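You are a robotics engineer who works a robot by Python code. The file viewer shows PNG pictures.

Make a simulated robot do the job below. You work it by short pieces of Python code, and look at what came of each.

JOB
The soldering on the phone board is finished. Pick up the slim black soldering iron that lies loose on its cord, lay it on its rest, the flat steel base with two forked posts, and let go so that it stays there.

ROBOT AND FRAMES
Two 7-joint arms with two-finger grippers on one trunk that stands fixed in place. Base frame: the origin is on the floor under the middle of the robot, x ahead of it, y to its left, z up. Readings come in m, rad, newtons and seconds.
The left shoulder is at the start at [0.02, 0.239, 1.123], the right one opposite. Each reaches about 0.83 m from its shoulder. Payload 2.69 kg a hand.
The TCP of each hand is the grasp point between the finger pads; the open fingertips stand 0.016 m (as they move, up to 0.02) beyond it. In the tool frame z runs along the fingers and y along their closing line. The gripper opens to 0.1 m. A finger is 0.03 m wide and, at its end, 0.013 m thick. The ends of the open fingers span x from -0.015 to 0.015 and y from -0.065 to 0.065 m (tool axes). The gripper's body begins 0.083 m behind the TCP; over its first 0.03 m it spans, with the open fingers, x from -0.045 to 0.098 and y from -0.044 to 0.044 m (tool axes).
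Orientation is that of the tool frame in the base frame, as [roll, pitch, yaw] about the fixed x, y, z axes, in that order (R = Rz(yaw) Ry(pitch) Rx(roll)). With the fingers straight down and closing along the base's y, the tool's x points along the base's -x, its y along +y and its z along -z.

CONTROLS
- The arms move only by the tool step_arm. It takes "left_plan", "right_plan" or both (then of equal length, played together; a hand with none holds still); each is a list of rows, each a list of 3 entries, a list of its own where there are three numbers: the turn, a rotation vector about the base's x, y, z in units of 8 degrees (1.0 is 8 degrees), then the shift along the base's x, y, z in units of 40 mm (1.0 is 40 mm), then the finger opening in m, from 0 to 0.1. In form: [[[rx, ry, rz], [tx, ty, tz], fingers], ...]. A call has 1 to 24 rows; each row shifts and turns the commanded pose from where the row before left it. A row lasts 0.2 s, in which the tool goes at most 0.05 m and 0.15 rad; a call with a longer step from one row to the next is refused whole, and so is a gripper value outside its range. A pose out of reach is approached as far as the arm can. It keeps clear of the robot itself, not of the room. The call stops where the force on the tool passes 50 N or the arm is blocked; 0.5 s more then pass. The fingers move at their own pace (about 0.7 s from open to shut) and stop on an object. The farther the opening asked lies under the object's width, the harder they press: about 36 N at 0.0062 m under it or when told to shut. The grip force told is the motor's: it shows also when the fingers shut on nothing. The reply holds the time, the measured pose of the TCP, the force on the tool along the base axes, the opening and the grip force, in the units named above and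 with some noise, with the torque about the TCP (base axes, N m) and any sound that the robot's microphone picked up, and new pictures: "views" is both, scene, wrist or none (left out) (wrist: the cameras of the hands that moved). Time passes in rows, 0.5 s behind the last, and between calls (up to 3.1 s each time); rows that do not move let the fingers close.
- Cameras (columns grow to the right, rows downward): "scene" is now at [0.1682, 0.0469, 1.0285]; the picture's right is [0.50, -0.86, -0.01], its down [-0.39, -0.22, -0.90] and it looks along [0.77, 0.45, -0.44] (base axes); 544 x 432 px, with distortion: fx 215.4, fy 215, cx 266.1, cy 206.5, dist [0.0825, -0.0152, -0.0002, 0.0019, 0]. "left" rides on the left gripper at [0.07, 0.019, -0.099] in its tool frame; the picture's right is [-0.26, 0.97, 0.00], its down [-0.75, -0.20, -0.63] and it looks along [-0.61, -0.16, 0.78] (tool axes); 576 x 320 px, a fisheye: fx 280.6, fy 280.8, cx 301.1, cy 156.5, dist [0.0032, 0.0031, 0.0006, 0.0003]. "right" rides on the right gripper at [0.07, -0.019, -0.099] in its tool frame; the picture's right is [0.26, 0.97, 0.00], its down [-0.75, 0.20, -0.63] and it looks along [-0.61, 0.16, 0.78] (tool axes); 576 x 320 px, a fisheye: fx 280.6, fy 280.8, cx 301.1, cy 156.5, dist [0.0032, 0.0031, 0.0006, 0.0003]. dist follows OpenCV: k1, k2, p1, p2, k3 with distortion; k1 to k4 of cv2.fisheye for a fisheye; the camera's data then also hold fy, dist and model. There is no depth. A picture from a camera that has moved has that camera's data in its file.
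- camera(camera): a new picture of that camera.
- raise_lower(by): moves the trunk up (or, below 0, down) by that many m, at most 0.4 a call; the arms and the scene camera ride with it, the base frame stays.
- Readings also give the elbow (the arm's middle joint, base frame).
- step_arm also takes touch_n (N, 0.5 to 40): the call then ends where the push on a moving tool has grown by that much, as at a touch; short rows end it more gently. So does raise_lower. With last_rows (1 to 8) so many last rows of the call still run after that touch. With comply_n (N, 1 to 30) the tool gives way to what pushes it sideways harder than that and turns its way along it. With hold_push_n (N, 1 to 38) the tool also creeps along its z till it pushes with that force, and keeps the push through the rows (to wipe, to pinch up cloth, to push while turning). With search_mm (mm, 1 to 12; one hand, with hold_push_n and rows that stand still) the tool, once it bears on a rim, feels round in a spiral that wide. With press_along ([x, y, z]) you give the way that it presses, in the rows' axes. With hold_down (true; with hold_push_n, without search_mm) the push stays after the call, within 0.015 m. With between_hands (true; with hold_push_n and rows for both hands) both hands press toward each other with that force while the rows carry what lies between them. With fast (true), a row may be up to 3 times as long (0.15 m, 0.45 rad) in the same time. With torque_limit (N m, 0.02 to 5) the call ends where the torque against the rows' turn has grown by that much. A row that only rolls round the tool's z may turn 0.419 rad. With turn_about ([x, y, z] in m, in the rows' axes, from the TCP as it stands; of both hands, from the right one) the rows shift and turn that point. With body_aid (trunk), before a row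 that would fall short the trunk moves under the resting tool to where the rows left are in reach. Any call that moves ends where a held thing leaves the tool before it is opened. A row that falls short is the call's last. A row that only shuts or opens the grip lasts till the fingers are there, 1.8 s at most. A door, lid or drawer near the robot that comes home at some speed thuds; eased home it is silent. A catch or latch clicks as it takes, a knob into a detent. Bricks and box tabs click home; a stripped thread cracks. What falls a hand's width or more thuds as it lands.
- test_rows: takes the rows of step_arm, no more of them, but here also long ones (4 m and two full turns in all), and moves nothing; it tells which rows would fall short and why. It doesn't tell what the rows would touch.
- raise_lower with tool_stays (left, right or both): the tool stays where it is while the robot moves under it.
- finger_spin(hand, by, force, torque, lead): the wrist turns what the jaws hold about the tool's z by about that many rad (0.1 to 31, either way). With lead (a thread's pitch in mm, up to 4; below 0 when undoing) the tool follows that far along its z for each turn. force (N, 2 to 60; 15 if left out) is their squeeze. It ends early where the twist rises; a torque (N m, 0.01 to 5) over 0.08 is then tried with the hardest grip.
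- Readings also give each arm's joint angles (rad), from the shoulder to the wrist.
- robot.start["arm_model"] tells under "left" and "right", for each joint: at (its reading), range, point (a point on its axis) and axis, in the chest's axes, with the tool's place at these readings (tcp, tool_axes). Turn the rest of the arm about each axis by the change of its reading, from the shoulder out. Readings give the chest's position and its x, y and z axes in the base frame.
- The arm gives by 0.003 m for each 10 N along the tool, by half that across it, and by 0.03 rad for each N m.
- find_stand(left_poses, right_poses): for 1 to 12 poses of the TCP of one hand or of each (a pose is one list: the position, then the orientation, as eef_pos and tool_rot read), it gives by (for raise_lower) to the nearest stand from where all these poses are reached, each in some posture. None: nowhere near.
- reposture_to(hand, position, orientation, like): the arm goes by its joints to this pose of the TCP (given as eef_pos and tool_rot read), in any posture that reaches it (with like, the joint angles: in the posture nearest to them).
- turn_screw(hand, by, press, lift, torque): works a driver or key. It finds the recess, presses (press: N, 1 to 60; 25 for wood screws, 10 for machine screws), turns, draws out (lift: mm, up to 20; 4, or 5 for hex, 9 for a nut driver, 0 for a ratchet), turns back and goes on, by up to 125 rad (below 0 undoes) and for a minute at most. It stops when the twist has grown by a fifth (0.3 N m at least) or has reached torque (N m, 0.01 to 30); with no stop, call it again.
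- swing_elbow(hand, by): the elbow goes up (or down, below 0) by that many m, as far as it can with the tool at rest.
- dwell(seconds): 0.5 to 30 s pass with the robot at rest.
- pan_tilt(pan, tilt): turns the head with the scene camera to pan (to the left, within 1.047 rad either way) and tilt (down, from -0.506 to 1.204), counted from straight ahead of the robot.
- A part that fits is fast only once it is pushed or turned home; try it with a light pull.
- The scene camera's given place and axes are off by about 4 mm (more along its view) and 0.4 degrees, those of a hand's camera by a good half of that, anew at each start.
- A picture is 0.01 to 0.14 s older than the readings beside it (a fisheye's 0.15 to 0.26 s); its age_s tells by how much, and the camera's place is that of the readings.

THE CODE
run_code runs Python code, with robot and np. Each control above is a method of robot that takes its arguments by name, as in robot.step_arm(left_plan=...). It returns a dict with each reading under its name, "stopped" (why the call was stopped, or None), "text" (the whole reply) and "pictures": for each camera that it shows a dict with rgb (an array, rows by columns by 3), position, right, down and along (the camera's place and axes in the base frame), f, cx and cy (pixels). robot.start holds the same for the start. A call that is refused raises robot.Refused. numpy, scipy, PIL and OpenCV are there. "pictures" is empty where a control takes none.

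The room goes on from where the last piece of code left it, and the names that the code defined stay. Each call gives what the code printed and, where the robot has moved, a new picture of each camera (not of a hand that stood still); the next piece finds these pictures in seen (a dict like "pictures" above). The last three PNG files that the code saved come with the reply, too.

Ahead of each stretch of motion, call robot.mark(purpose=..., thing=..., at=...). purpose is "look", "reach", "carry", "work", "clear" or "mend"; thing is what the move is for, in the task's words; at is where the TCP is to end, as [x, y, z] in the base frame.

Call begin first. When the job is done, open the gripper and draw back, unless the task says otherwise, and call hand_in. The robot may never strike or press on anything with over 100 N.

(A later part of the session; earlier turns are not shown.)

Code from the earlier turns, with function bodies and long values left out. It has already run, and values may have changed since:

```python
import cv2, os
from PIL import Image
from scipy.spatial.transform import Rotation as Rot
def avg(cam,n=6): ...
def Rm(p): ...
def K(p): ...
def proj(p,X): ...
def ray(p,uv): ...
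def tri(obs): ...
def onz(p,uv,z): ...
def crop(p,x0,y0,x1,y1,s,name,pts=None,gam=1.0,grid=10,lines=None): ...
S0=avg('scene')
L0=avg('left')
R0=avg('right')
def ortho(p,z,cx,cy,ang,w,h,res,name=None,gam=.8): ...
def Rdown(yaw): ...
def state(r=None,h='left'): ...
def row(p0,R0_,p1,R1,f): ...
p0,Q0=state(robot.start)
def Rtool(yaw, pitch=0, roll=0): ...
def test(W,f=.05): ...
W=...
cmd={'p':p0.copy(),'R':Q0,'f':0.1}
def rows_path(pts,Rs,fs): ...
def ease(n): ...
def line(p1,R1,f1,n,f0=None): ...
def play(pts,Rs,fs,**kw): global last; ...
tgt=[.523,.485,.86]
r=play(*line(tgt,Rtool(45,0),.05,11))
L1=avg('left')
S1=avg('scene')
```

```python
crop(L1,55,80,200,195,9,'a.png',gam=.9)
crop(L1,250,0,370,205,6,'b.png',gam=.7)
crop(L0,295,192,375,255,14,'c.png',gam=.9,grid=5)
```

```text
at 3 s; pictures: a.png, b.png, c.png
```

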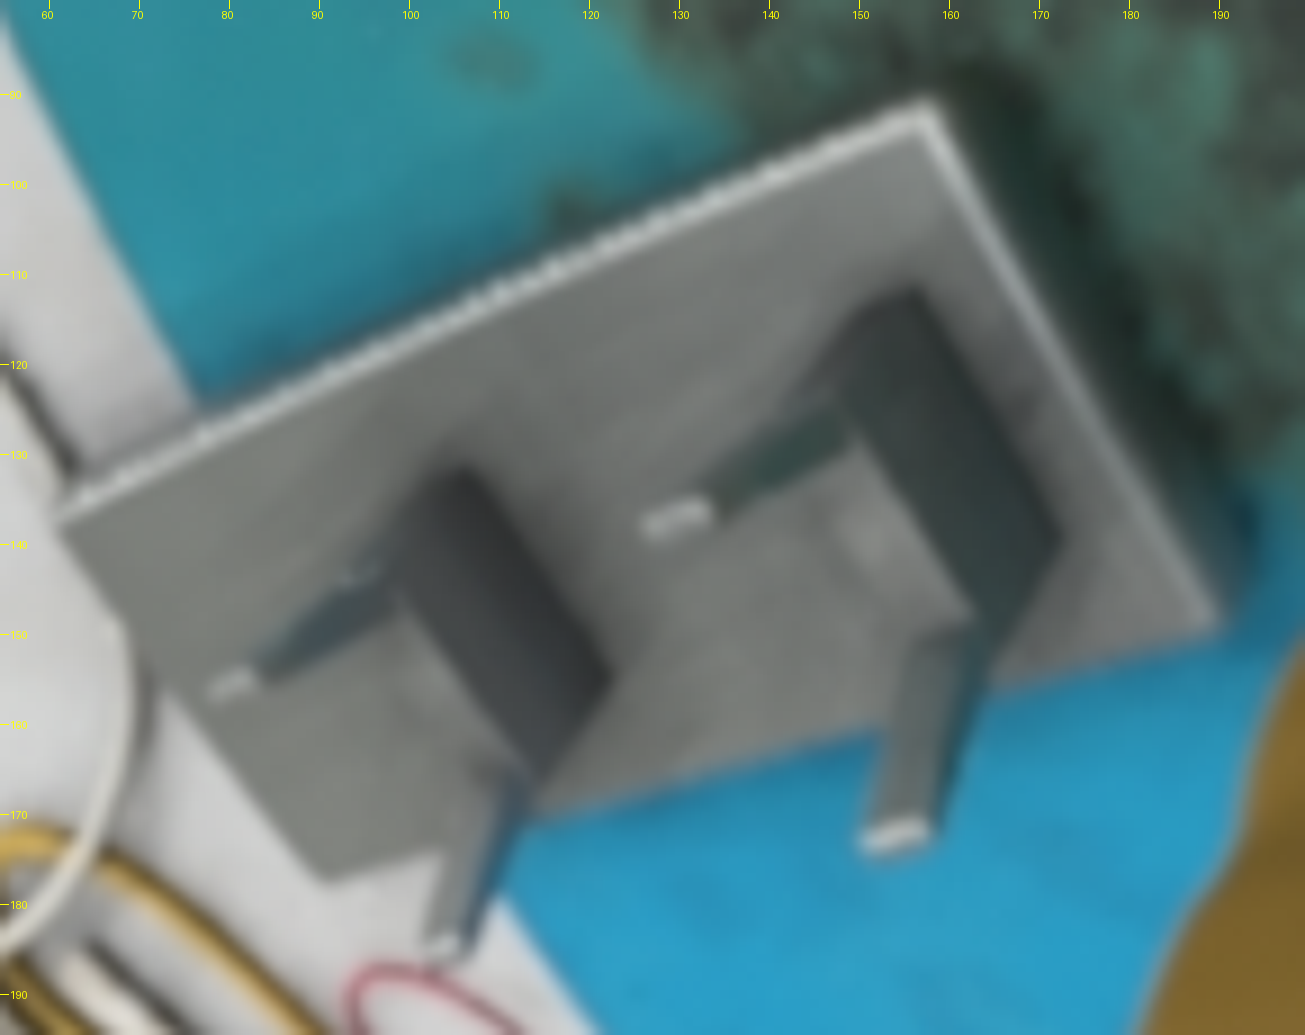

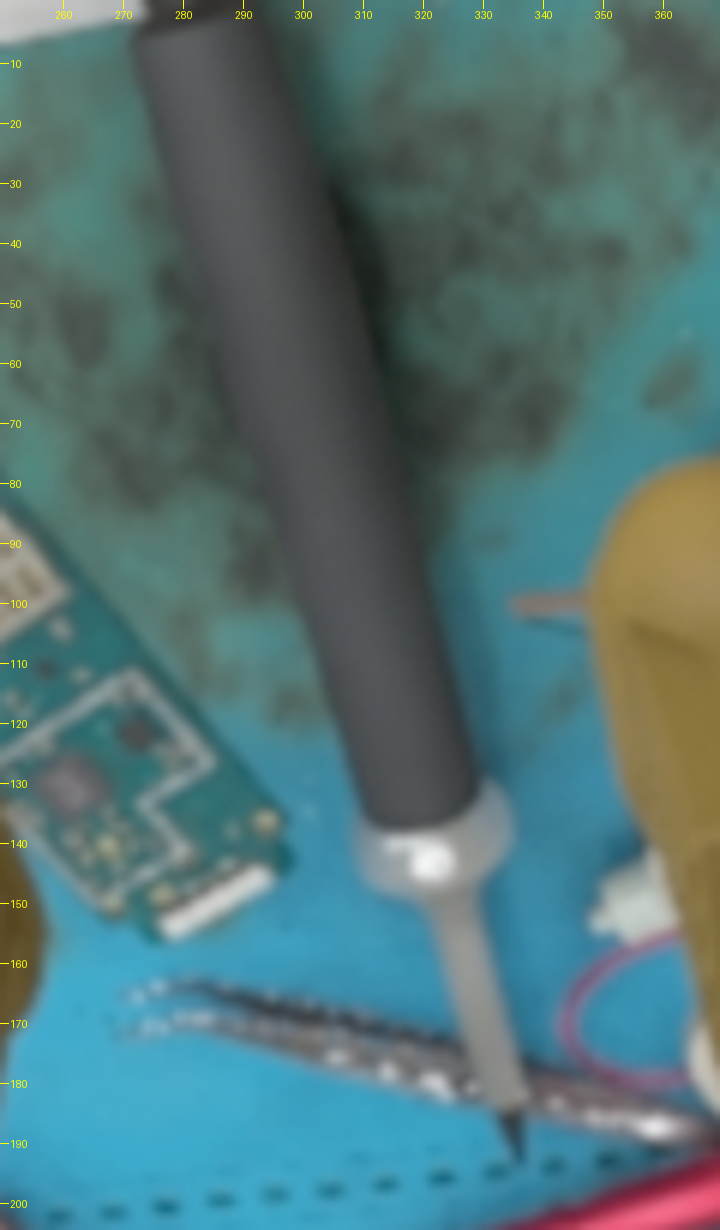

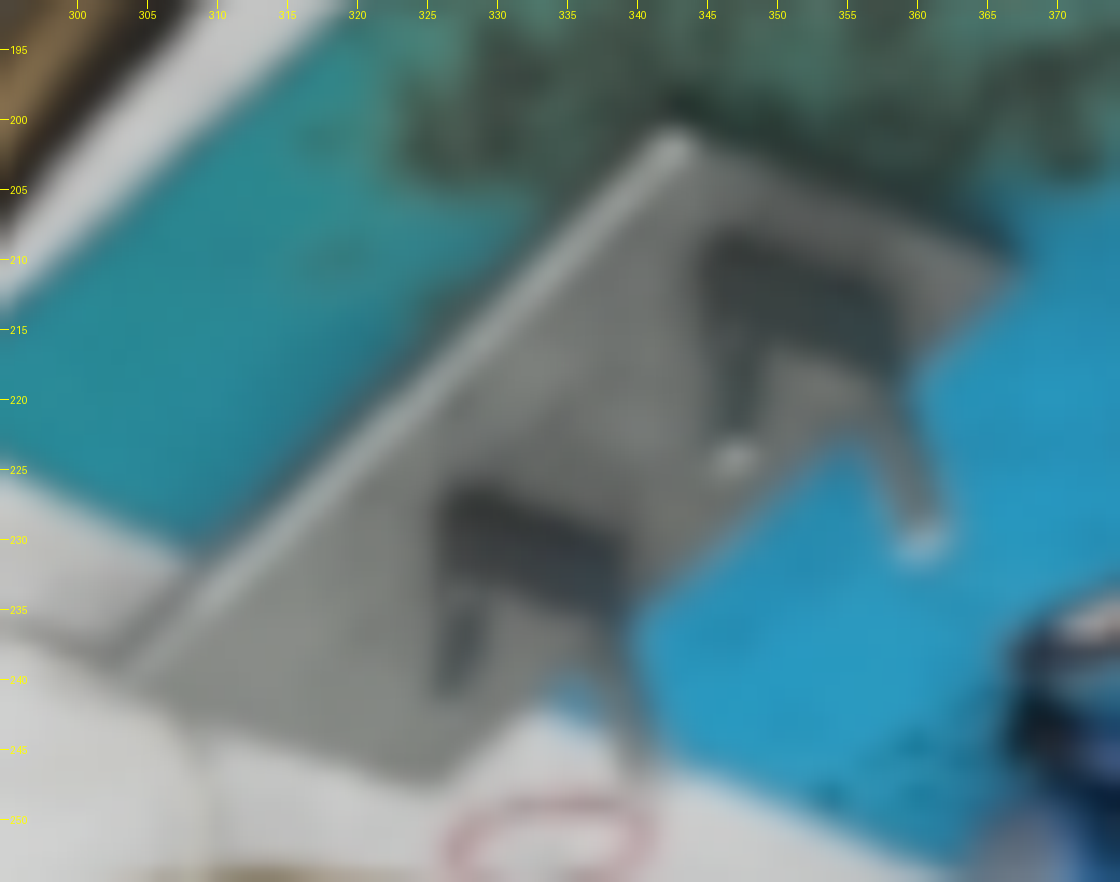

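```python
T={
'base near-left top':[(S0,(234.3,203.3)),(L0,(342.7,201.7)),(R0,(464.5,163.3)),(L1,(157.3,92.3))],
'base far-left top':[(S0,(231.8,195.5)),(L0,(367,210.5)),(L1,(190,149))],
'base near-right top':[(S0,(284.3,198)),(L0,(303,240.5)),(L1,(61,137.5))],
'base far-right top':[(S0,(278,190.5)),(L0,(324.7,247.7)),(L1,(90.7,177.7))],
'post1 near tip':[(L0,(347,224.2)),(R0,(466.5,184)),(L1,(129.7,137.2))],
'post1 far tip':[(L0,(360.3,230.3)),(R0,(468.5,192)),(L1,(154,172.3))],
'post2 near tip':[(S0,(260,185)),(L0,(326.3,242)),(L1,(80.3,155.7))],
'post2 far tip':[(S0,(257,181)),(L0,(340,247)),(L1,(103.7,184.7))],
'post1 foot near':[(L0,(346.5,208)),(L1,(156,111.5))],
'post1 foot far':[(L0,(358,212)),(L1,(172.7,139.5))],
'post1 seat near':[(L0,(349,216)),(L1,(149,128.5))],
'post1 seat far':[(L0,(357,219)),(L1,(162,148.5))],
'post2 foot near':[(L0,(328,226)),(L1,(106.5,131))],
'post2 foot far':[(L0,(339,230.5)),(L1,(122.7,155))],
'post2 seat near':[(L0,(329,233.7)),(L1,(98.5,146))],
'post2 seat far':[(L0,(336.5,236.3)),(L1,(112,164.5))],
'handle rear top':[(S0,(190.7,212.5)),(L0,(369,156)),(R0,(510.3,132)),(L1,(282,3))],
'nut':[(S0,(192,194.5)),(L0,(414.5,180)),(R0,(511,168.5)),(L1,(321.5,143))],
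'barrel end':[(S0,(192,189.5)),(R0,(510,181)),(L1,(334,183))],
'pcb white':[(S0,(204.5,196.7)),(L0,(404,188.5)),(R0,(496.5,173.2)),(L1,(285.5,149.7))],
'mat corner nr':[(S0,(280.5,211)),(L0,(286,221)),(L1,(53.5,77.5))],
'pen tip':[(S0,(205,185.2)),(R0,(496.3,198)),(L1,(307,218))],
}
TT={}
for k,o in T.items(): TT[k]=tri(o)[0]; print(k,*tri(o))
print('L0/L1 only')
for k,o in T.items():
    o2=[x for x in o if x[0] is L0 or x[0] is L1]
    if len(o2)==2 and len(o)>2: print(k,*tri(o2))
for z in [.770,.773,.776]:
    print(z)
    for a,b in [((271.3,5),(294,0)),((286,55),(311,48)),((299,100),(320.5,94)),((309.5,133),(329,128)),((308.3,143),(335,137))]:
        A=onz(L1,a,z);B=onz(L1,b,z);print(((A+B)/2).round(4),np.linalg.norm(A-B).round(4))
    print(onz(L1,(336,193),z))
```

```text
base near-left top [0.587  0.3909 0.7724] [ 1.2  0.3  0.1 -0.2  0.9 -0.3 -0.1  0.2]
base far-left top [0.6261 0.4328 0.7738] [ 0.4 -0.2  0.1  0.5  0.2 -0.3]
base near-right top [0.6885 0.2895 0.7735] [ 0.5 -0.6  0.5 -0.1 -0.  -0.3]
base far-right top [0.7287 0.3304 0.7743] [ 0.6 -0.4  1.  -0.  -0.2 -0.4]
post1 near tip [0.6071 0.3893 0.8102] [-1.4 -0.1  0.4 -0.7  0.3  0.6]
post1 far tip [0.6308 0.4138 0.8104] [ 0.1 -1.1  0.1  1.5 -0.2 -0.2]
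post2 near tip [0.6457 0.3462 0.8157] [ 0.1  0.   0.3 -0.1 -0.1 -0. ]
post2 far tip [0.6693 0.3703 0.8155] [ 0.4  0.1  0.8 -0.7 -0.4  0.1]
post1 foot near [0.6008 0.3954 0.7776] [ 0.1 -0.2 -0.1  0. ]
post1 foot far [0.6261 0.415  0.7719] [ 0. -0. -0.  0.]
post1 seat near [0.6064 0.3975 0.7932] [ 0.1 -0.1 -0.1  0. ]
post1 seat far [0.6243 0.4112 0.7894] [ 0.2 -0.3 -0.1  0.1]
post2 foot near [0.6444 0.3515 0.7783] [ 0.1 -0.2 -0.1  0.1]
post2 foot far [0.6682 0.3704 0.7756] [ 0.1 -0.6 -0.2  0.2]
post2 seat near [0.6523 0.3512 0.7919] [ 0.  -0.2 -0.1  0.1]
post2 seat far [0.6801 0.3624 0.7821] [ 0. -0. -0.  0.]
handle rear top [0.4846 0.4483 0.7778] [ 0.5 -0.2 -0.7 -1.2  2.2 -1.  -0.5  0.8]
nut [0.5634 0.526  0.7776] [ 1.2  0.8  0.2 -0.1  1.3 -0.3 -0.1  0.2]
barrel end [0.5985 0.5626 0.7732] [ 1.6  0.9  1.3 -0.2  0.1  0.2]
pcb white [0.5932 0.5089 0.7642] [ 1.1  0.4 -0.2 -0.4  1.1 -0.6 -0.1  0.4]
mat corner nr [0.6274 0.2705 0.7622] [ 0.7 -0.1  1.  -0.2 -0.2 -0.3]
pen tip [0.6608 0.5709 0.7675] [ 1.3  0.3  0.7 -0.2  0.1  0.1]
L0/L1 only
base near-left top [0.5865 0.391  0.7729] [ 0.2 -0.2 -0.1  0. ]
base far-left top [0.6304 0.4325 0.7694] [-0.2  0.2  0.1 -0. ]
base near-right top [0.6918 0.2875 0.7712] [-0.  0.  0. -0.]
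base far-right top [0.7394 0.3263 0.7673] [ 0.   0.1  0.  -0.1]
post1 near tip [0.599  0.3919 0.8176] [-0.1  0.3  0.1 -0.1]
post1 far tip [0.6293 0.4141 0.8122] [ 0.3 -0.8 -0.3  0.2]
post2 near tip [0.6474 0.3454 0.8144] [-0.  -0.1 -0.   0. ]
post2 far tip [0.6776 0.3677 0.81  ] [-0.1 -0.7 -0.1  0.3]
handle rear top [0.4833 0.4483 0.7825] [-0.2  0.1  0.1  0. ]
nut [0.5627 0.5256 0.7785] [ 0.1  0.  -0.  -0. ]
pcb white [0.5904 0.5078 0.7675] [-0.3 -0.1  0.1  0.1]
mat corner nr [0.631  0.2673 0.7585] [ 0.1 -0.3 -0.1  0.1]
0.77
[0.4846 0.4486 0.77  ] 0.0149
[0.5095 0.4744 0.77  ] 0.0178
[0.5362 0.4992 0.77  ] 0.0167
[0.5581 0.5211 0.77  ] 0.0162
[0.565  0.5278 0.77  ] 0.0226
[0.61103975 0.57386607 0.77      ]
0.773
[0.4842 0.4485 0.773 ] 0.0147
[0.5087 0.474  0.773 ] 0.0176
[0.5349 0.4983 0.773 ] 0.0164
[0.5565 0.5199 0.773 ] 0.016
[0.5633 0.5265 0.773 ] 0.0222
[0.6085837  0.57182444 0.773     ]
0.776
[0.4838 0.4485 0.776 ] 0.0145
[0.5078 0.4735 0.776 ] 0.0173
[0.5336 0.4975 0.776 ] 0.0161
[0.5549 0.5188 0.776 ] 0.0157
[0.5616 0.5252 0.776 ] 0.0219
[0.60612764 0.5697828  0.776     ]
at 3 s; pictures: none, as the robot has not moved
```

```python
zb=.773
C=[onz(L1,uv,zb) for uv in [(157.3,92.3),(190,149),(90.7,177.7),(61,137.5)]]
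print(np.round(C,4))
c0=np.mean(C,0); e=(C[2]+C[3]-C[0]-C[1]); print('len',np.linalg.norm(e)/2); e/=np.linalg.norm(e); nrm=np.array([-e[1],e[0],0])
print(c0,np.degrees(np.arctan2(e[1],e[0])))
def loc(X): d=np.array(X)-c0; return np.array([d@e,d@nrm,X[2]]).round(4)
def glob(a,b,z): return np.array([*(c0+a*e+b*nrm)[:2],z])
def onplane(p,uv,a):
    d=ray(p,uv);t=(a-(p['position']-c0)@e)/(d@e);return p['position']+t*d
for nm,feet,others,tips in [('p1',[(156,111.5),(172.7,139.5)],[(149,128.5),(162,148.5),(134.5,136.5),(158.5,171.5)],[(129.7,137.2),(154,172.3)]),('p2',[(106.5,131),(122.7,155)],[(98.5,146),(112,164.5),(83.5,155),(106.5,184.5)],[(80.3,155.7),(103.7,184.7)])]:
    F=[loc(onz(L1,uv,zb)) for uv in feet]; print(nm,'feet',F); a=np.mean([f[0] for f in F])
    print(' face',[loc(onplane(L1,uv,a)) for uv in others])
    print(' tips',[loc(onplane(L1,uv,a+.003)) for uv in tips])
for k in TT:
    if 'post' in k or 'base' in k: print(k,loc(TT[k]))
S0b=avg('scene',12)
crop(S0b,225,172,292,212,20,'a.png',gam=.9,grid=5)
```

```text
[[0.5864 0.3911 0.773 ]
 [0.6272 0.4326 0.773 ]
 [0.7311 0.3299 0.773 ]
 [0.6895 0.2891 0.773 ]]
len 0.1455918516953382
[0.65853372 0.36066992 0.773     ] -44.682706369395824
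p1 feet [array([-0.0621, -0.0142,  0.773 ]), array([-0.0622,  0.0153,  0.773 ])]
 face [array([-0.0621, -0.01  ,  0.7921]), array([-0.0621,  0.0105,  0.7918]), array([-0.0621, -0.016 ,  0.8109]), array([-0.0621,  0.0185,  0.8109])]
 tips [array([-0.0592, -0.0174,  0.8125]), array([-0.0592,  0.0171,  0.8125])]
p2 feet [array([ 0.0022, -0.0146,  0.773 ]), array([0.0025, 0.0149, 0.773 ])]
 face [array([ 0.0024, -0.0111,  0.7917]), array([0.0024, 0.0111, 0.7916]), array([ 0.0023, -0.0169,  0.8115]), array([0.0023, 0.0177, 0.8115])]
 tips [array([ 0.0054, -0.0179,  0.8126]), array([0.0053, 0.0168, 0.812 ])]
base near-left top [-0.0721 -0.0288  0.7724]
base far-left top [-0.0738  0.0285  0.7738]
base near-right top [ 0.0714 -0.0295  0.7735]
base far-right top [0.0712 0.0278 0.7743]
post1 near tip [-0.0567 -0.0158  0.8102]
post1 far tip [-0.0571  0.0183  0.8104]
post2 near tip [ 0.0011 -0.0193  0.8157]
post2 far tip [0.0009 0.0144 0.8155]
post1 foot near [-0.0655 -0.0159  0.7776]
post1 foot far [-0.0613  0.0158  0.7719]
post1 seat near [-0.063  -0.0105  0.7932]
post1 seat far [-0.0599  0.0119  0.7894]
post2 foot near [-0.0036 -0.0165  0.7783]
post2 foot far [0.     0.0137 0.7756]
post2 seat near [ 0.0022 -0.0111  0.7919]
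post2 seat far [0.0141 0.0164 0.7821]
at 3 s; pictures: a.png
```

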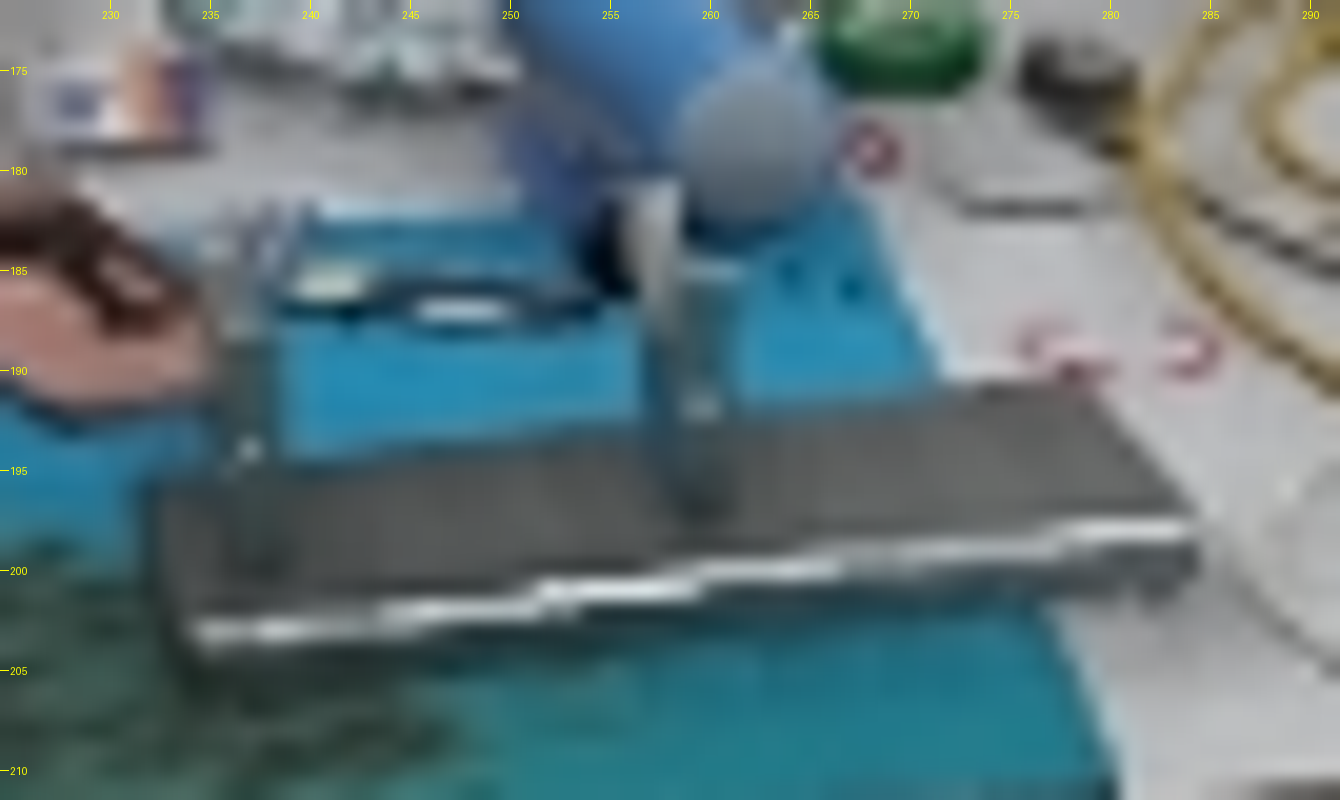

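```python
G=np.array([.5212,.4852]); ya=44.7
res=.0003
im=ortho(L1,.766,G[0],G[1],ya-90,.24,.26,res)
h,w=im.shape[:2]
for op,col in [(.036,(255,0,0))]:
    for s in (1,-1):
        cv2.rectangle(im,(int(w/2+s*op/2/res),int(h/2-.015/res)),(int(w/2+s*(op/2+.013)/res),int(h/2+.015/res)),col,1)
cv2.line(im,(w//2,0),(w//2,h),(255,255,0),1)
Image.fromarray(im).save('a.png')
# plane sweep on the stained mat
def g(im): 
    a=im.astype(np.float32)[...,1]; return cv2.GaussianBlur(a,(0,0),2.5)-cv2.GaussianBlur(a,(0,0),15)
for nm,A in [('L0',L0),('R0',R0),('S0',S0b)]:
    out=[]
    for z in np.arange(.755,.772,.002):
        a=g(ortho(A,z,.563,.412,-45,.07,.06,.0005));b=g(ortho(L1,z,.563,.412,-45,.07,.06,.0005))
        m=cv2.matchTemplate(a,b[20:-20,20:-20],cv2.TM_CCOEFF_NORMED);_,mx,_,l=cv2.minMaxLoc(m)
        out.append((round(z,3),round(mx,2),(l[0]-20)*.5,(l[1]-20)*.5))
    print(nm,out)
crop(S1,140,120,230,235,9,'b.png',gam=.8)
crop(L1,170,60,420,230,5,'c.png',gam=.7,pts=[last['left_eef_pos']])
```

```text
L0 [(np.float64(0.755), 0.92, 3.0, -4.5), (np.float64(0.757), 0.91, 2.5, -3.5), (np.float64(0.759), 0.91, 2.0, -2.5), (np.float64(0.761), 0.91, 1.5, -1.5), (np.float64(0.763), 0.91, 1.0, -0.5), (np.float64(0.765), 0.91, 0.5, 0.5), (np.float64(0.767), 0.9, 0.0, 1.5), (np.float64(0.769), 0.88, 0.0, 2.5), (np.float64(0.771), 0.87, -0.5, 3.5)]
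R0 [(np.float64(0.755), 0.89, -4.5, -6.0), (np.float64(0.757), 0.89, -3.0, -4.5), (np.float64(0.759), 0.9, -1.0, -2.5), (np.float64(0.761), 0.89, 0.5, -1.0), (np.float64(0.763), 0.89, 2.5, 1.0), (np.float64(0.765), 0.89, 4.5, 3.0), (np.float64(0.767), 0.87, 6.0, 4.5), (np.float64(0.769), 0.82, 7.5, 6.5), (np.float64(0.771), 0.75, 9.0, 8.0)]
S0 [(np.float64(0.755), 0.59, -6.0, -10.0), (np.float64(0.757), 0.85, -5.0, -10.0), (np.float64(0.759), 0.85, -4.0, -7.0), (np.float64(0.761), 0.84, -3.0, -3.5), (np.float64(0.763), 0.83, -2.5, 0.5), (np.float64(0.765), 0.83, -1.5, 4.0), (np.float64(0.767), 0.81, -0.5, 7.5), (np.float64(0.769), 0.76, 0.5, 10.0), (np.float64(0.771), 0.49, 2.0, 10.0)]
at 3 s; pictures: a.png, b.png, c.png
```

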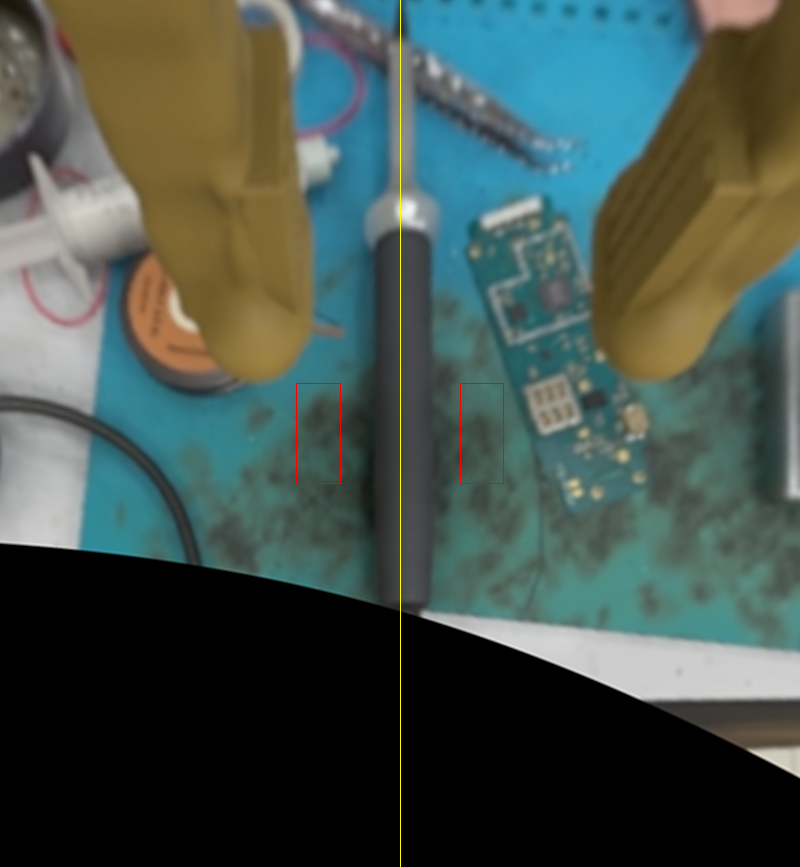

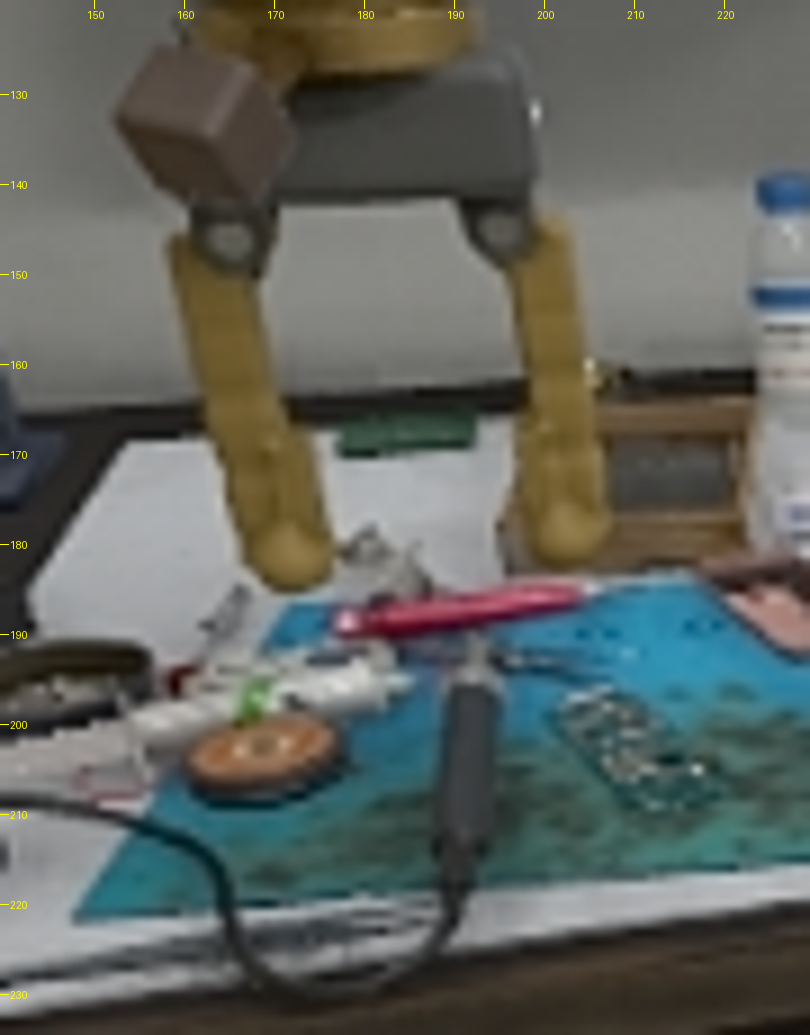

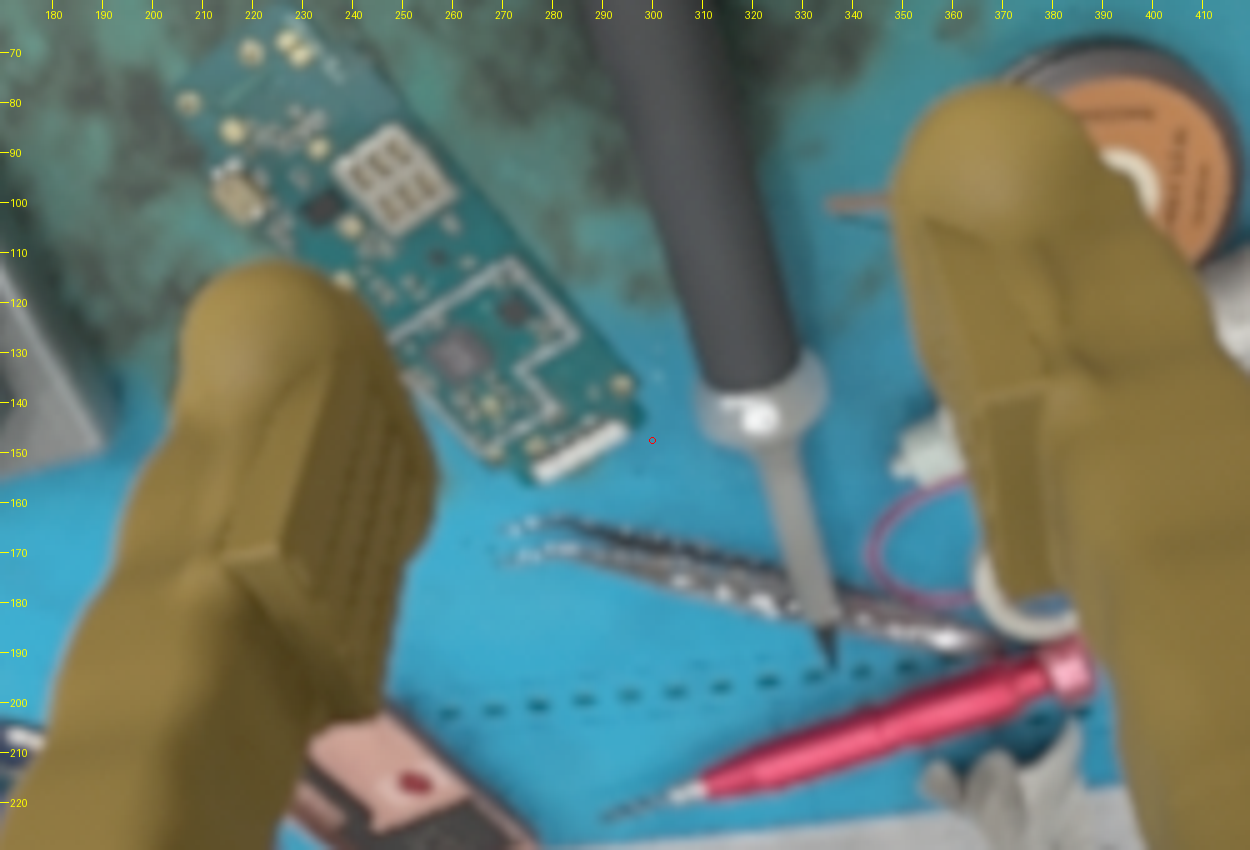

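```python
def meas(n=5):
    rs=[robot.camera(camera='left') for _ in range(n)]
    P=np.mean([r['left_eef_pos'] for r in rs],0); R=Rot.from_euler('xyz',[r['left_tool_rot'] for r in rs]).mean()
    return P,R,np.mean([r['left_force'] for r in rs],0),np.mean([r['left_ft_torque'] for r in rs],0)
m=meas(); print(m[0],m[1].as_euler('xyz'),m[2],m[3])
cmd.update(p=m[0],R=m[1])
robot.mark(purpose='reach',thing='soldering iron',at=[G[0],G[1],.783])
r=play(*line([G[0],G[1],.791],Rtool(ya),.033,5))
L2=avg('left',4)
crop(L2,150,0,450,260,4,'a.png',gam=.7,pts=[r['left_eef_pos']],lines=[[[G[0]+t*np.cos(np.radians(ya)),G[1]+t*np.sin(np.radians(ya)),.7725] for t in np.linspace(-.05,.12,12)]])
```

```text
Traceback (most recent call last):
  File "code11", line 6, in <module>
    m=meas(); print(m[0],m[1].as_euler('xyz'),m[2],m[3])
  File "code11", line 4, in meas
    P=np.mean([r['left_eef_pos'] for r in rs],0); R=Rot.from_euler('xyz',[r['left_tool_rot'] for r in rs]).mean()
               ~^^^^^^^^^^^^^^^^
KeyError: 'left_eef_pos'
at 3 s; pictures: none, as the robot has not moved
```

```python
def toolpose(p):
    A=np.array([[-0.26,0.97,0.00],[-0.75,-0.20,-0.63],[-0.61,-0.16,0.78]])
    return None
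Pm,Rq=state(last)
print(Pm, L1['position']-Rq.apply([.07,.019,-.099]))
cmd.update(p=(Pm+L1['position']-Rq.apply([.07,.019,-.099]))/2)
robot.mark(purpose='reach',thing='soldering iron',at=[G[0],G[1],.783])
r=play(*line([G[0],G[1],.791],Rtool(ya),.033,5))
L2=avg('left',4)
crop(L2,150,0,450,260,4,'a.png',gam=.7,pts=[r['left_eef_pos']],lines=[[[G[0]+t*np.cos(np.radians(ya)),G[1]+t*np.sin(np.radians(ya)),.7725] for t in np.linspace(-.05,.12,12)]])
```

```text
[0.5221 0.483  0.8592] [0.5205873  0.48212476 0.85814896]
time: 5.2
left_eef_pos: [0.5199, 0.4869, 0.7919]
left_tool_rot: [-3.139, 0.0, -2.361]
left_force: [0.4, -1.3, -0.1]
left_ft_torque: [-0.02, -0.03, 0.01]
left_opening: 0.0328
left_finger_force: 0.1
left_joint angles: [1.876, 0.255, -0.48, 1.133, 0.552, -0.82, 0.0]
left_elbow: [0.3223, 0.3364, 1.1863]
right_eef_pos: [0.4311, 0.0098, 1.0489]
right_tool_rot: [-3.139, -0.002, -3.141]
right_force: [-0.1, 0.5, 0.6]
right_ft_torque: [-0.01, -0.02, 0.03]
right_opening: 0.0998
right_finger_force: 0.0
right_joint angles: [2.087, 0.183, 1.353, 1.559, 2.066, 1.473, -1.845]
right_elbow: [0.3012, -0.2679, 1.2723]
left joints allow a turn about the tool's z of: [3.665, -3.142]
trunk travel left (down, up): [-0.35, 0.34]
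chest position: [0.0199, 0.0003, 1.1205]
chest axes: [[0.9999, 0.0002, -0.0173], [-0.0002, 1.0, 0.0], [0.0173, 0.0, 0.9999]]
head pan, tilt: [0.527, 0.447]
at 5 s; pictures: scene, left, a.png
```

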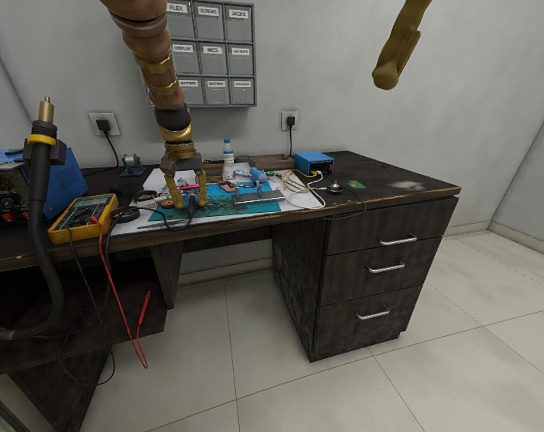

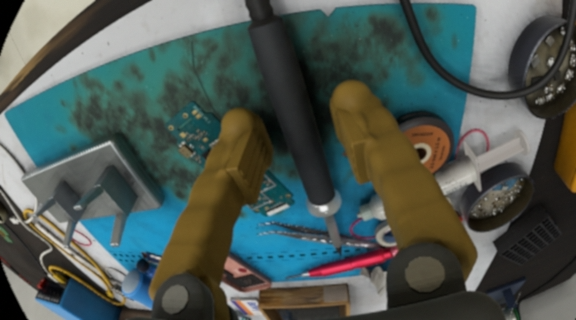

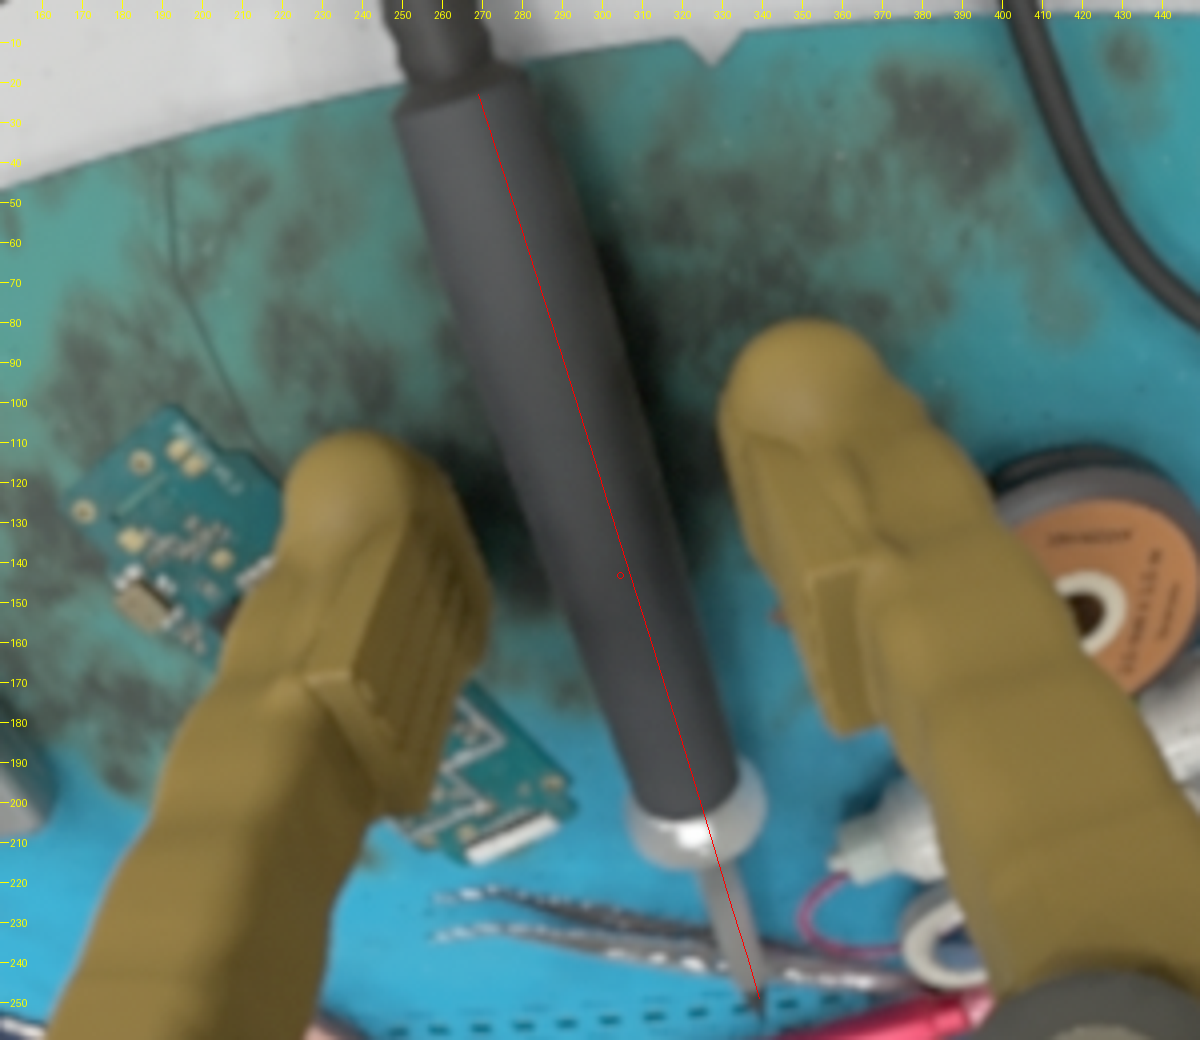

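```python
Rc=Rot.from_matrix(Rm(robot.start['pictures']['left']).T)   # cam->base
Rtc=Q0.inv()*Rc
print(Rtc.as_matrix().T.round(3), Q0.inv().apply(robot.start['pictures']['left']['position']-p0))
for nm,p in [('L0',L0),('L1',L1),('L2',L2)]:
    Rt=Rot.from_matrix(Rm(p).T)*Rtc.inv(); print(nm,p['position']-Rt.apply([.07,.019,-.099]),Rt.as_euler('xyz'))
for i in range(4): print(robot.camera(camera='left')['pictures']['left']['position'])
def toolcam(p):
    q=dict(p);M=Rtc.as_matrix().T;q.update(position=np.array([.07,.019,-.099]),right=M[0],down=M[1],along=M[2]);return q
q=toolcam(L2)
for z in [.017,.0195,.022]:
    print(z)
    for a,b in [((247.7,29),(282,19)),((263,80),(301,69)),((282,130),(318,120)),((298,170),(329,162)),((308.5,197),(334,190))]:
        A=onz(q,a,z);B=onz(q,b,z);print(((A+B)/2).round(4),np.linalg.norm(A-B).round(4))
crop(L2,10,130,170,260,8,'a.png',gam=.8)
```

```text
[[-0.257  0.966 -0.001]
 [-0.75  -0.2   -0.631]
 [-0.609 -0.162  0.776]] [ 0.07117593  0.01938577 -0.09863366]
L0 [0.26721917 0.39698411 1.02114798] [-3.139 -0.013 -3.141]
L1 [0.52039377 0.48212999 0.85802836] [ 3.13971646 -0.00338191 -2.35981426]
L2 [0.52069408 0.48513533 0.79157647] [-3.13777041e+00 -2.81815300e-03 -2.35876891e+00]
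[0.4576 0.4497 0.8907]
[0.4576 0.4497 0.8907]
[0.4576 0.4497 0.8907]
[0.4576 0.4497 0.8907]
0.017
[ 0.0502 -0.0016  0.017 ] 0.0148
[ 0.0262 -0.0014  0.017 ] 0.0177
[-0.0017 -0.0007  0.017 ] 0.0186
[-0.0293 -0.0004  0.017 ] 0.0178
[-0.0519 -0.0009  0.017 ] 0.0163
0.0195
[ 0.0498 -0.0021  0.0195] 0.0152
[ 0.0252 -0.0019  0.0195] 0.0181
[-0.0033 -0.0011  0.0195] 0.019
[-0.0315 -0.0008  0.0195] 0.0182
[-0.0546 -0.0014  0.0195] 0.0166
0.022
[ 0.0493 -0.0025  0.022 ] 0.0155
[ 0.0243 -0.0023  0.022 ] 0.0185
[-0.0048 -0.0015  0.022 ] 0.0194
[-0.0336 -0.0013  0.022 ] 0.0186
[-0.0572 -0.0018  0.022 ] 0.017
at 5 s; pictures: a.png
```

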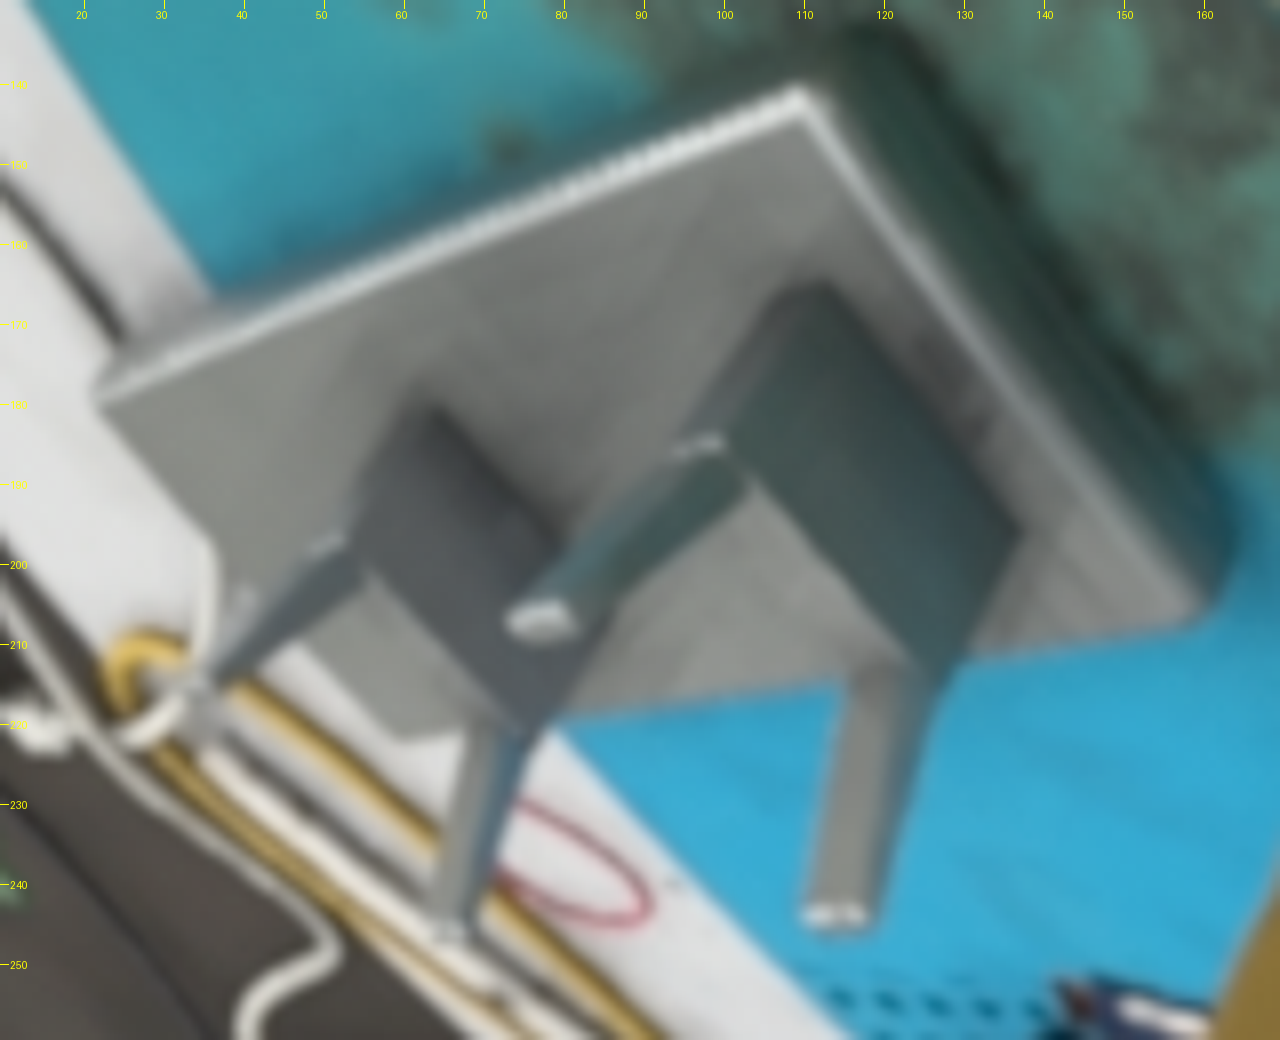

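```python
u=np.array([np.cos(np.radians(ya)),np.sin(np.radians(ya)),0]); lft=np.array([-u[1],u[0],0])
pg=cmd['p']-0.001*lft+0.0005*u; pg[2]=.7825
pts=[cmd['p']+(pg-cmd['p'])*a for a in (.45,.8,1.)]
r=play(pts,[cmd['R']]*3,[.033]*3,touch_n=3)
print(r['stopped'])
```

```text
time: 6.2
left_eef_pos: [0.5225, 0.4861, 0.785]
left_tool_rot: [-3.139, 0.0, -2.36]
left_force: [0.2, -0.6, 0.5]
left_ft_torque: [-0.01, -0.02, -0.05]
left_opening: 0.0328
left_finger_force: 0.1
left_joint angles: [1.854, 0.258, -0.473, 1.112, 0.553, -0.819, 0.007]
left_elbow: [0.3211, 0.3342, 1.1816]
right_eef_pos: [0.4312, 0.0098, 1.0489]
right_tool_rot: [-3.139, -0.002, -3.141]
right_force: [0.0, -0.6, 0.8]
right_ft_torque: [0.03, -0.03, 0.02]
right_opening: 0.0998
right_finger_force: 0.1
right_joint angles: [2.087, 0.183, 1.353, 1.559, 2.065, 1.473, -1.845]
right_elbow: [0.3012, -0.2679, 1.2723]
left joints allow a turn about the tool's z of: [3.665, -3.142]
trunk travel left (down, up): [-0.35, 0.34]
chest position: [0.02, 0.0004, 1.1205]
chest axes: [[0.9998, 0.0002, -0.0174], [-0.0002, 1.0, 0.0], [0.0174, 0.0, 0.9998]]
head pan, tilt: [0.527, 0.447]
None
at 6 s; pictures: scene, left
```

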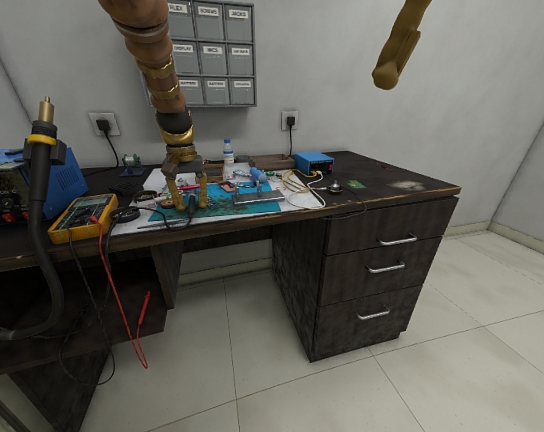

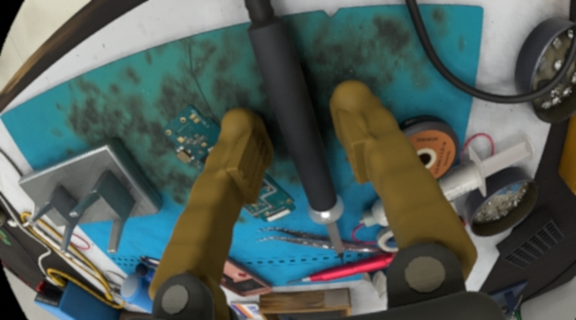

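```python
L3=avg('left',4);S3=avg('scene',6)
def tcp_of(p):
    Rt=Rot.from_matrix(Rm(p).T)*Rtc.inv(); return p['position']-Rt.apply([.07,.019,-.099])
print(tcp_of(L3))
for nm,A in [('L1',L1),('L0',L0)]:
    out=[]
    for z in np.arange(.757,.769,.002):
        a=g(ortho(A,z,.555,.412,-45,.06,.05,.0005));b=g(ortho(L3,z,.555,.412,-45,.06,.05,.0005))
        m=cv2.matchTemplate(a,b[20:-20,20:-20],cv2.TM_CCOEFF_NORMED);_,mx,_,l=cv2.minMaxLoc(m)
        out.append((float(round(z,3)),round(mx,2),(l[0]-20)*.5,(l[1]-20)*.5))
    print(nm,out)
crop(S3,160,170,225,230,16,'a.png',gam=.7,grid=5)
crop(L3,200,0,420,270,4,'b.png',gam=.7)
```

```text
[0.52200405 0.48425641 0.78269035]
L1 [(0.757, 0.99, -1.5, 0.5), (0.759, 0.99, -1.0, 0.5), (0.761, 0.99, -0.5, 0.0), (0.763, 0.99, 0.0, 0.0), (0.765, 0.99, 1.0, -0.5), (0.767, 0.99, 1.5, -1.0), (0.769, 0.99, 2.0, -1.0)]
L0 [(0.757, 0.94, 0.5, -2.5), (0.759, 0.94, 1.0, -2.0), (0.761, 0.94, 1.0, -1.5), (0.763, 0.93, 1.0, -0.5), (0.765, 0.94, 1.5, 0.0), (0.767, 0.93, 1.5, 0.5), (0.769, 0.93, 1.5, 1.5)]
at 6 s; pictures: a.png, b.png
```

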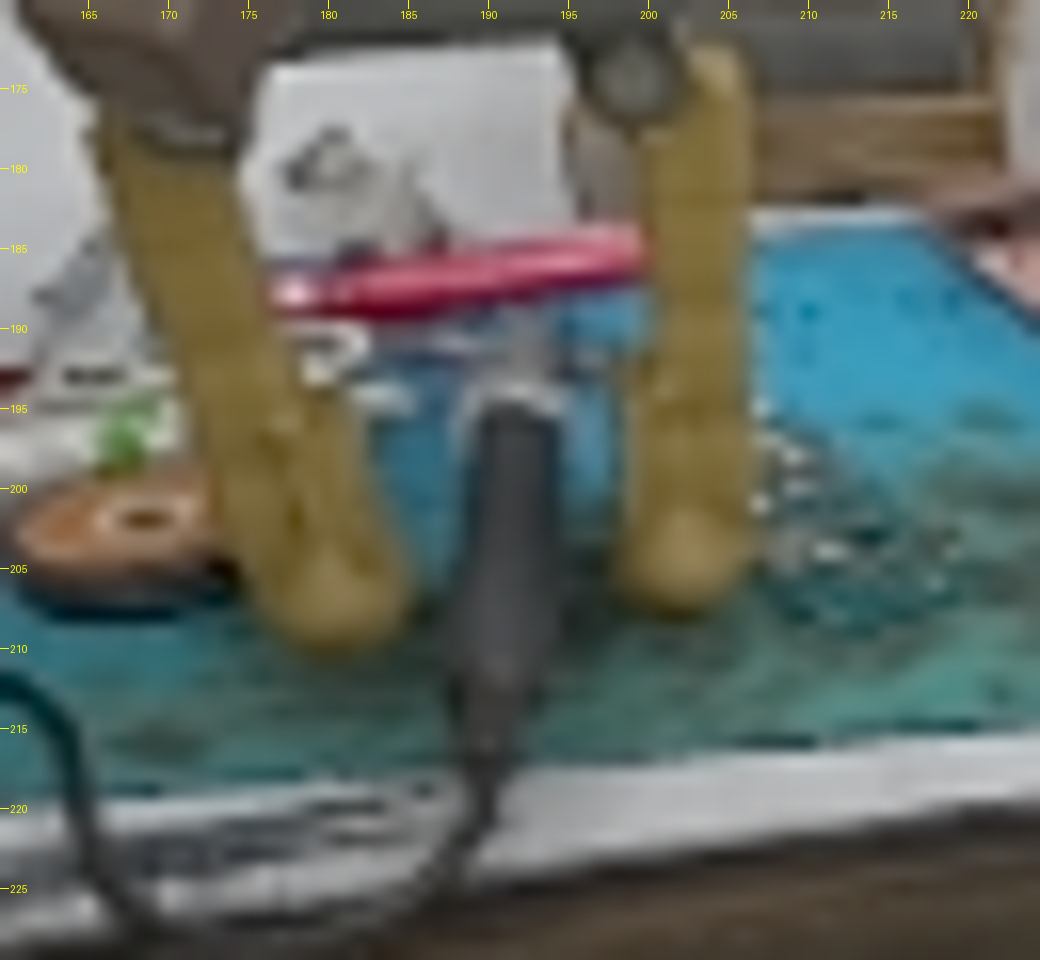

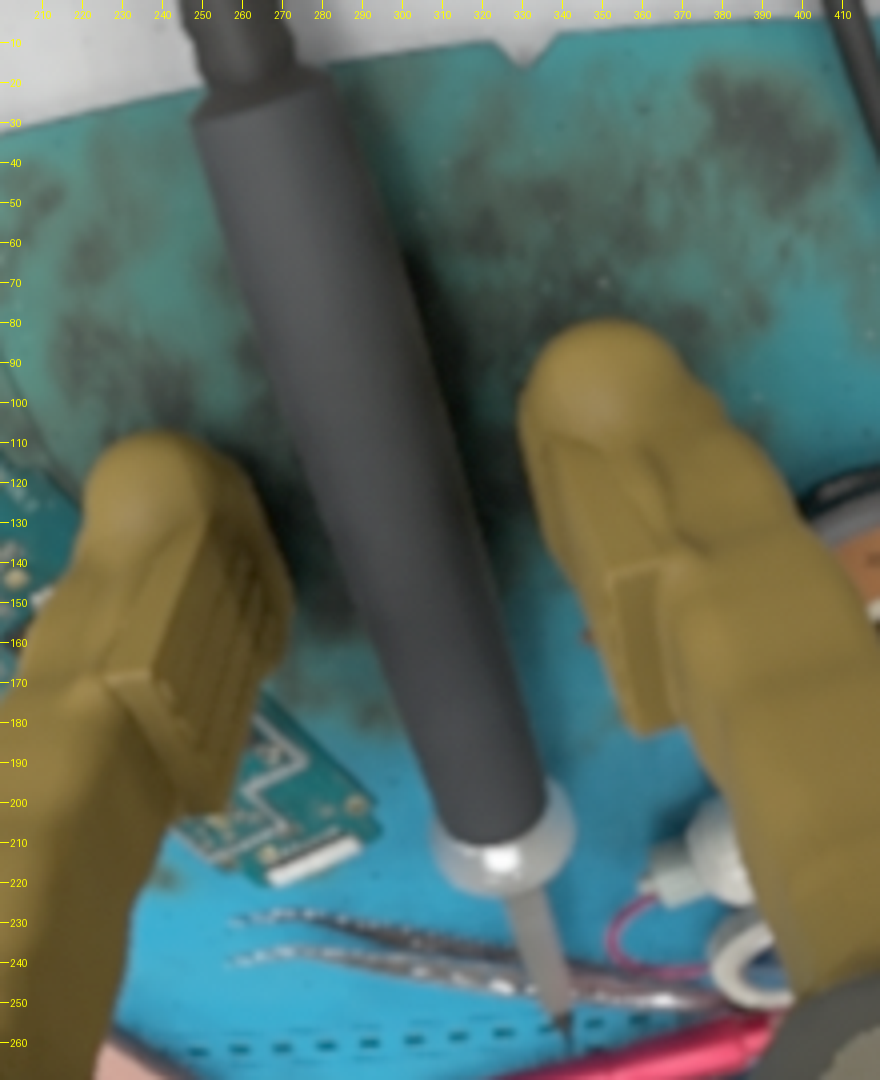

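```python
robot.mark(purpose='reach',thing='soldering iron',at=[float(x) for x in cmd['p']])
r=play([cmd['p']],[cmd['R']],[.011])
L4=avg('left',4)
crop(L4,200,0,420,270,4,'b.png',gam=.7)
```

```text
time: 7.3
left_eef_pos: [0.5214, 0.4862, 0.7852]
left_tool_rot: [3.141, -0.002, -2.361]
left_force: [-0.7, -0.4, 0.6]
left_mean force: [0.21, -0.28, 0.13]
left_ft_torque: [0.0, 0.0, 0.0]
left_opening: 0.0166
left_finger_force: 22.1
left_joint angles: [1.852, 0.257, -0.473, 1.112, 0.552, -0.817, 0.007]
left_elbow: [0.3258, 0.3352, 1.1819]
right_eef_pos: [0.4312, 0.0098, 1.0489]
right_tool_rot: [-3.139, -0.002, -3.141]
right_force: [0.7, 0.1, 0.3]
right_mean force: [-0.14, 0.19, 0.14]
right_ft_torque: [-0.01, -0.02, 0.0]
right_opening: 0.0998
right_finger_force: 0.0
right_joint angles: [2.087, 0.183, 1.353, 1.559, 2.066, 1.473, -1.845]
right_elbow: [0.3012, -0.2679, 1.2723]
left joints allow a turn about the tool's z of: [3.665, -3.142]
trunk travel left (down, up): [-0.35, 0.34]
chest position: [0.02, 0.0004, 1.1205]
chest axes: [[0.9998, 0.0001, -0.0174], [-0.0001, 1.0, -0.0001], [0.0174, 0.0001, 0.9998]]
head pan, tilt: [0.527, 0.447]
at 7 s; pictures: scene, left, b.png
```

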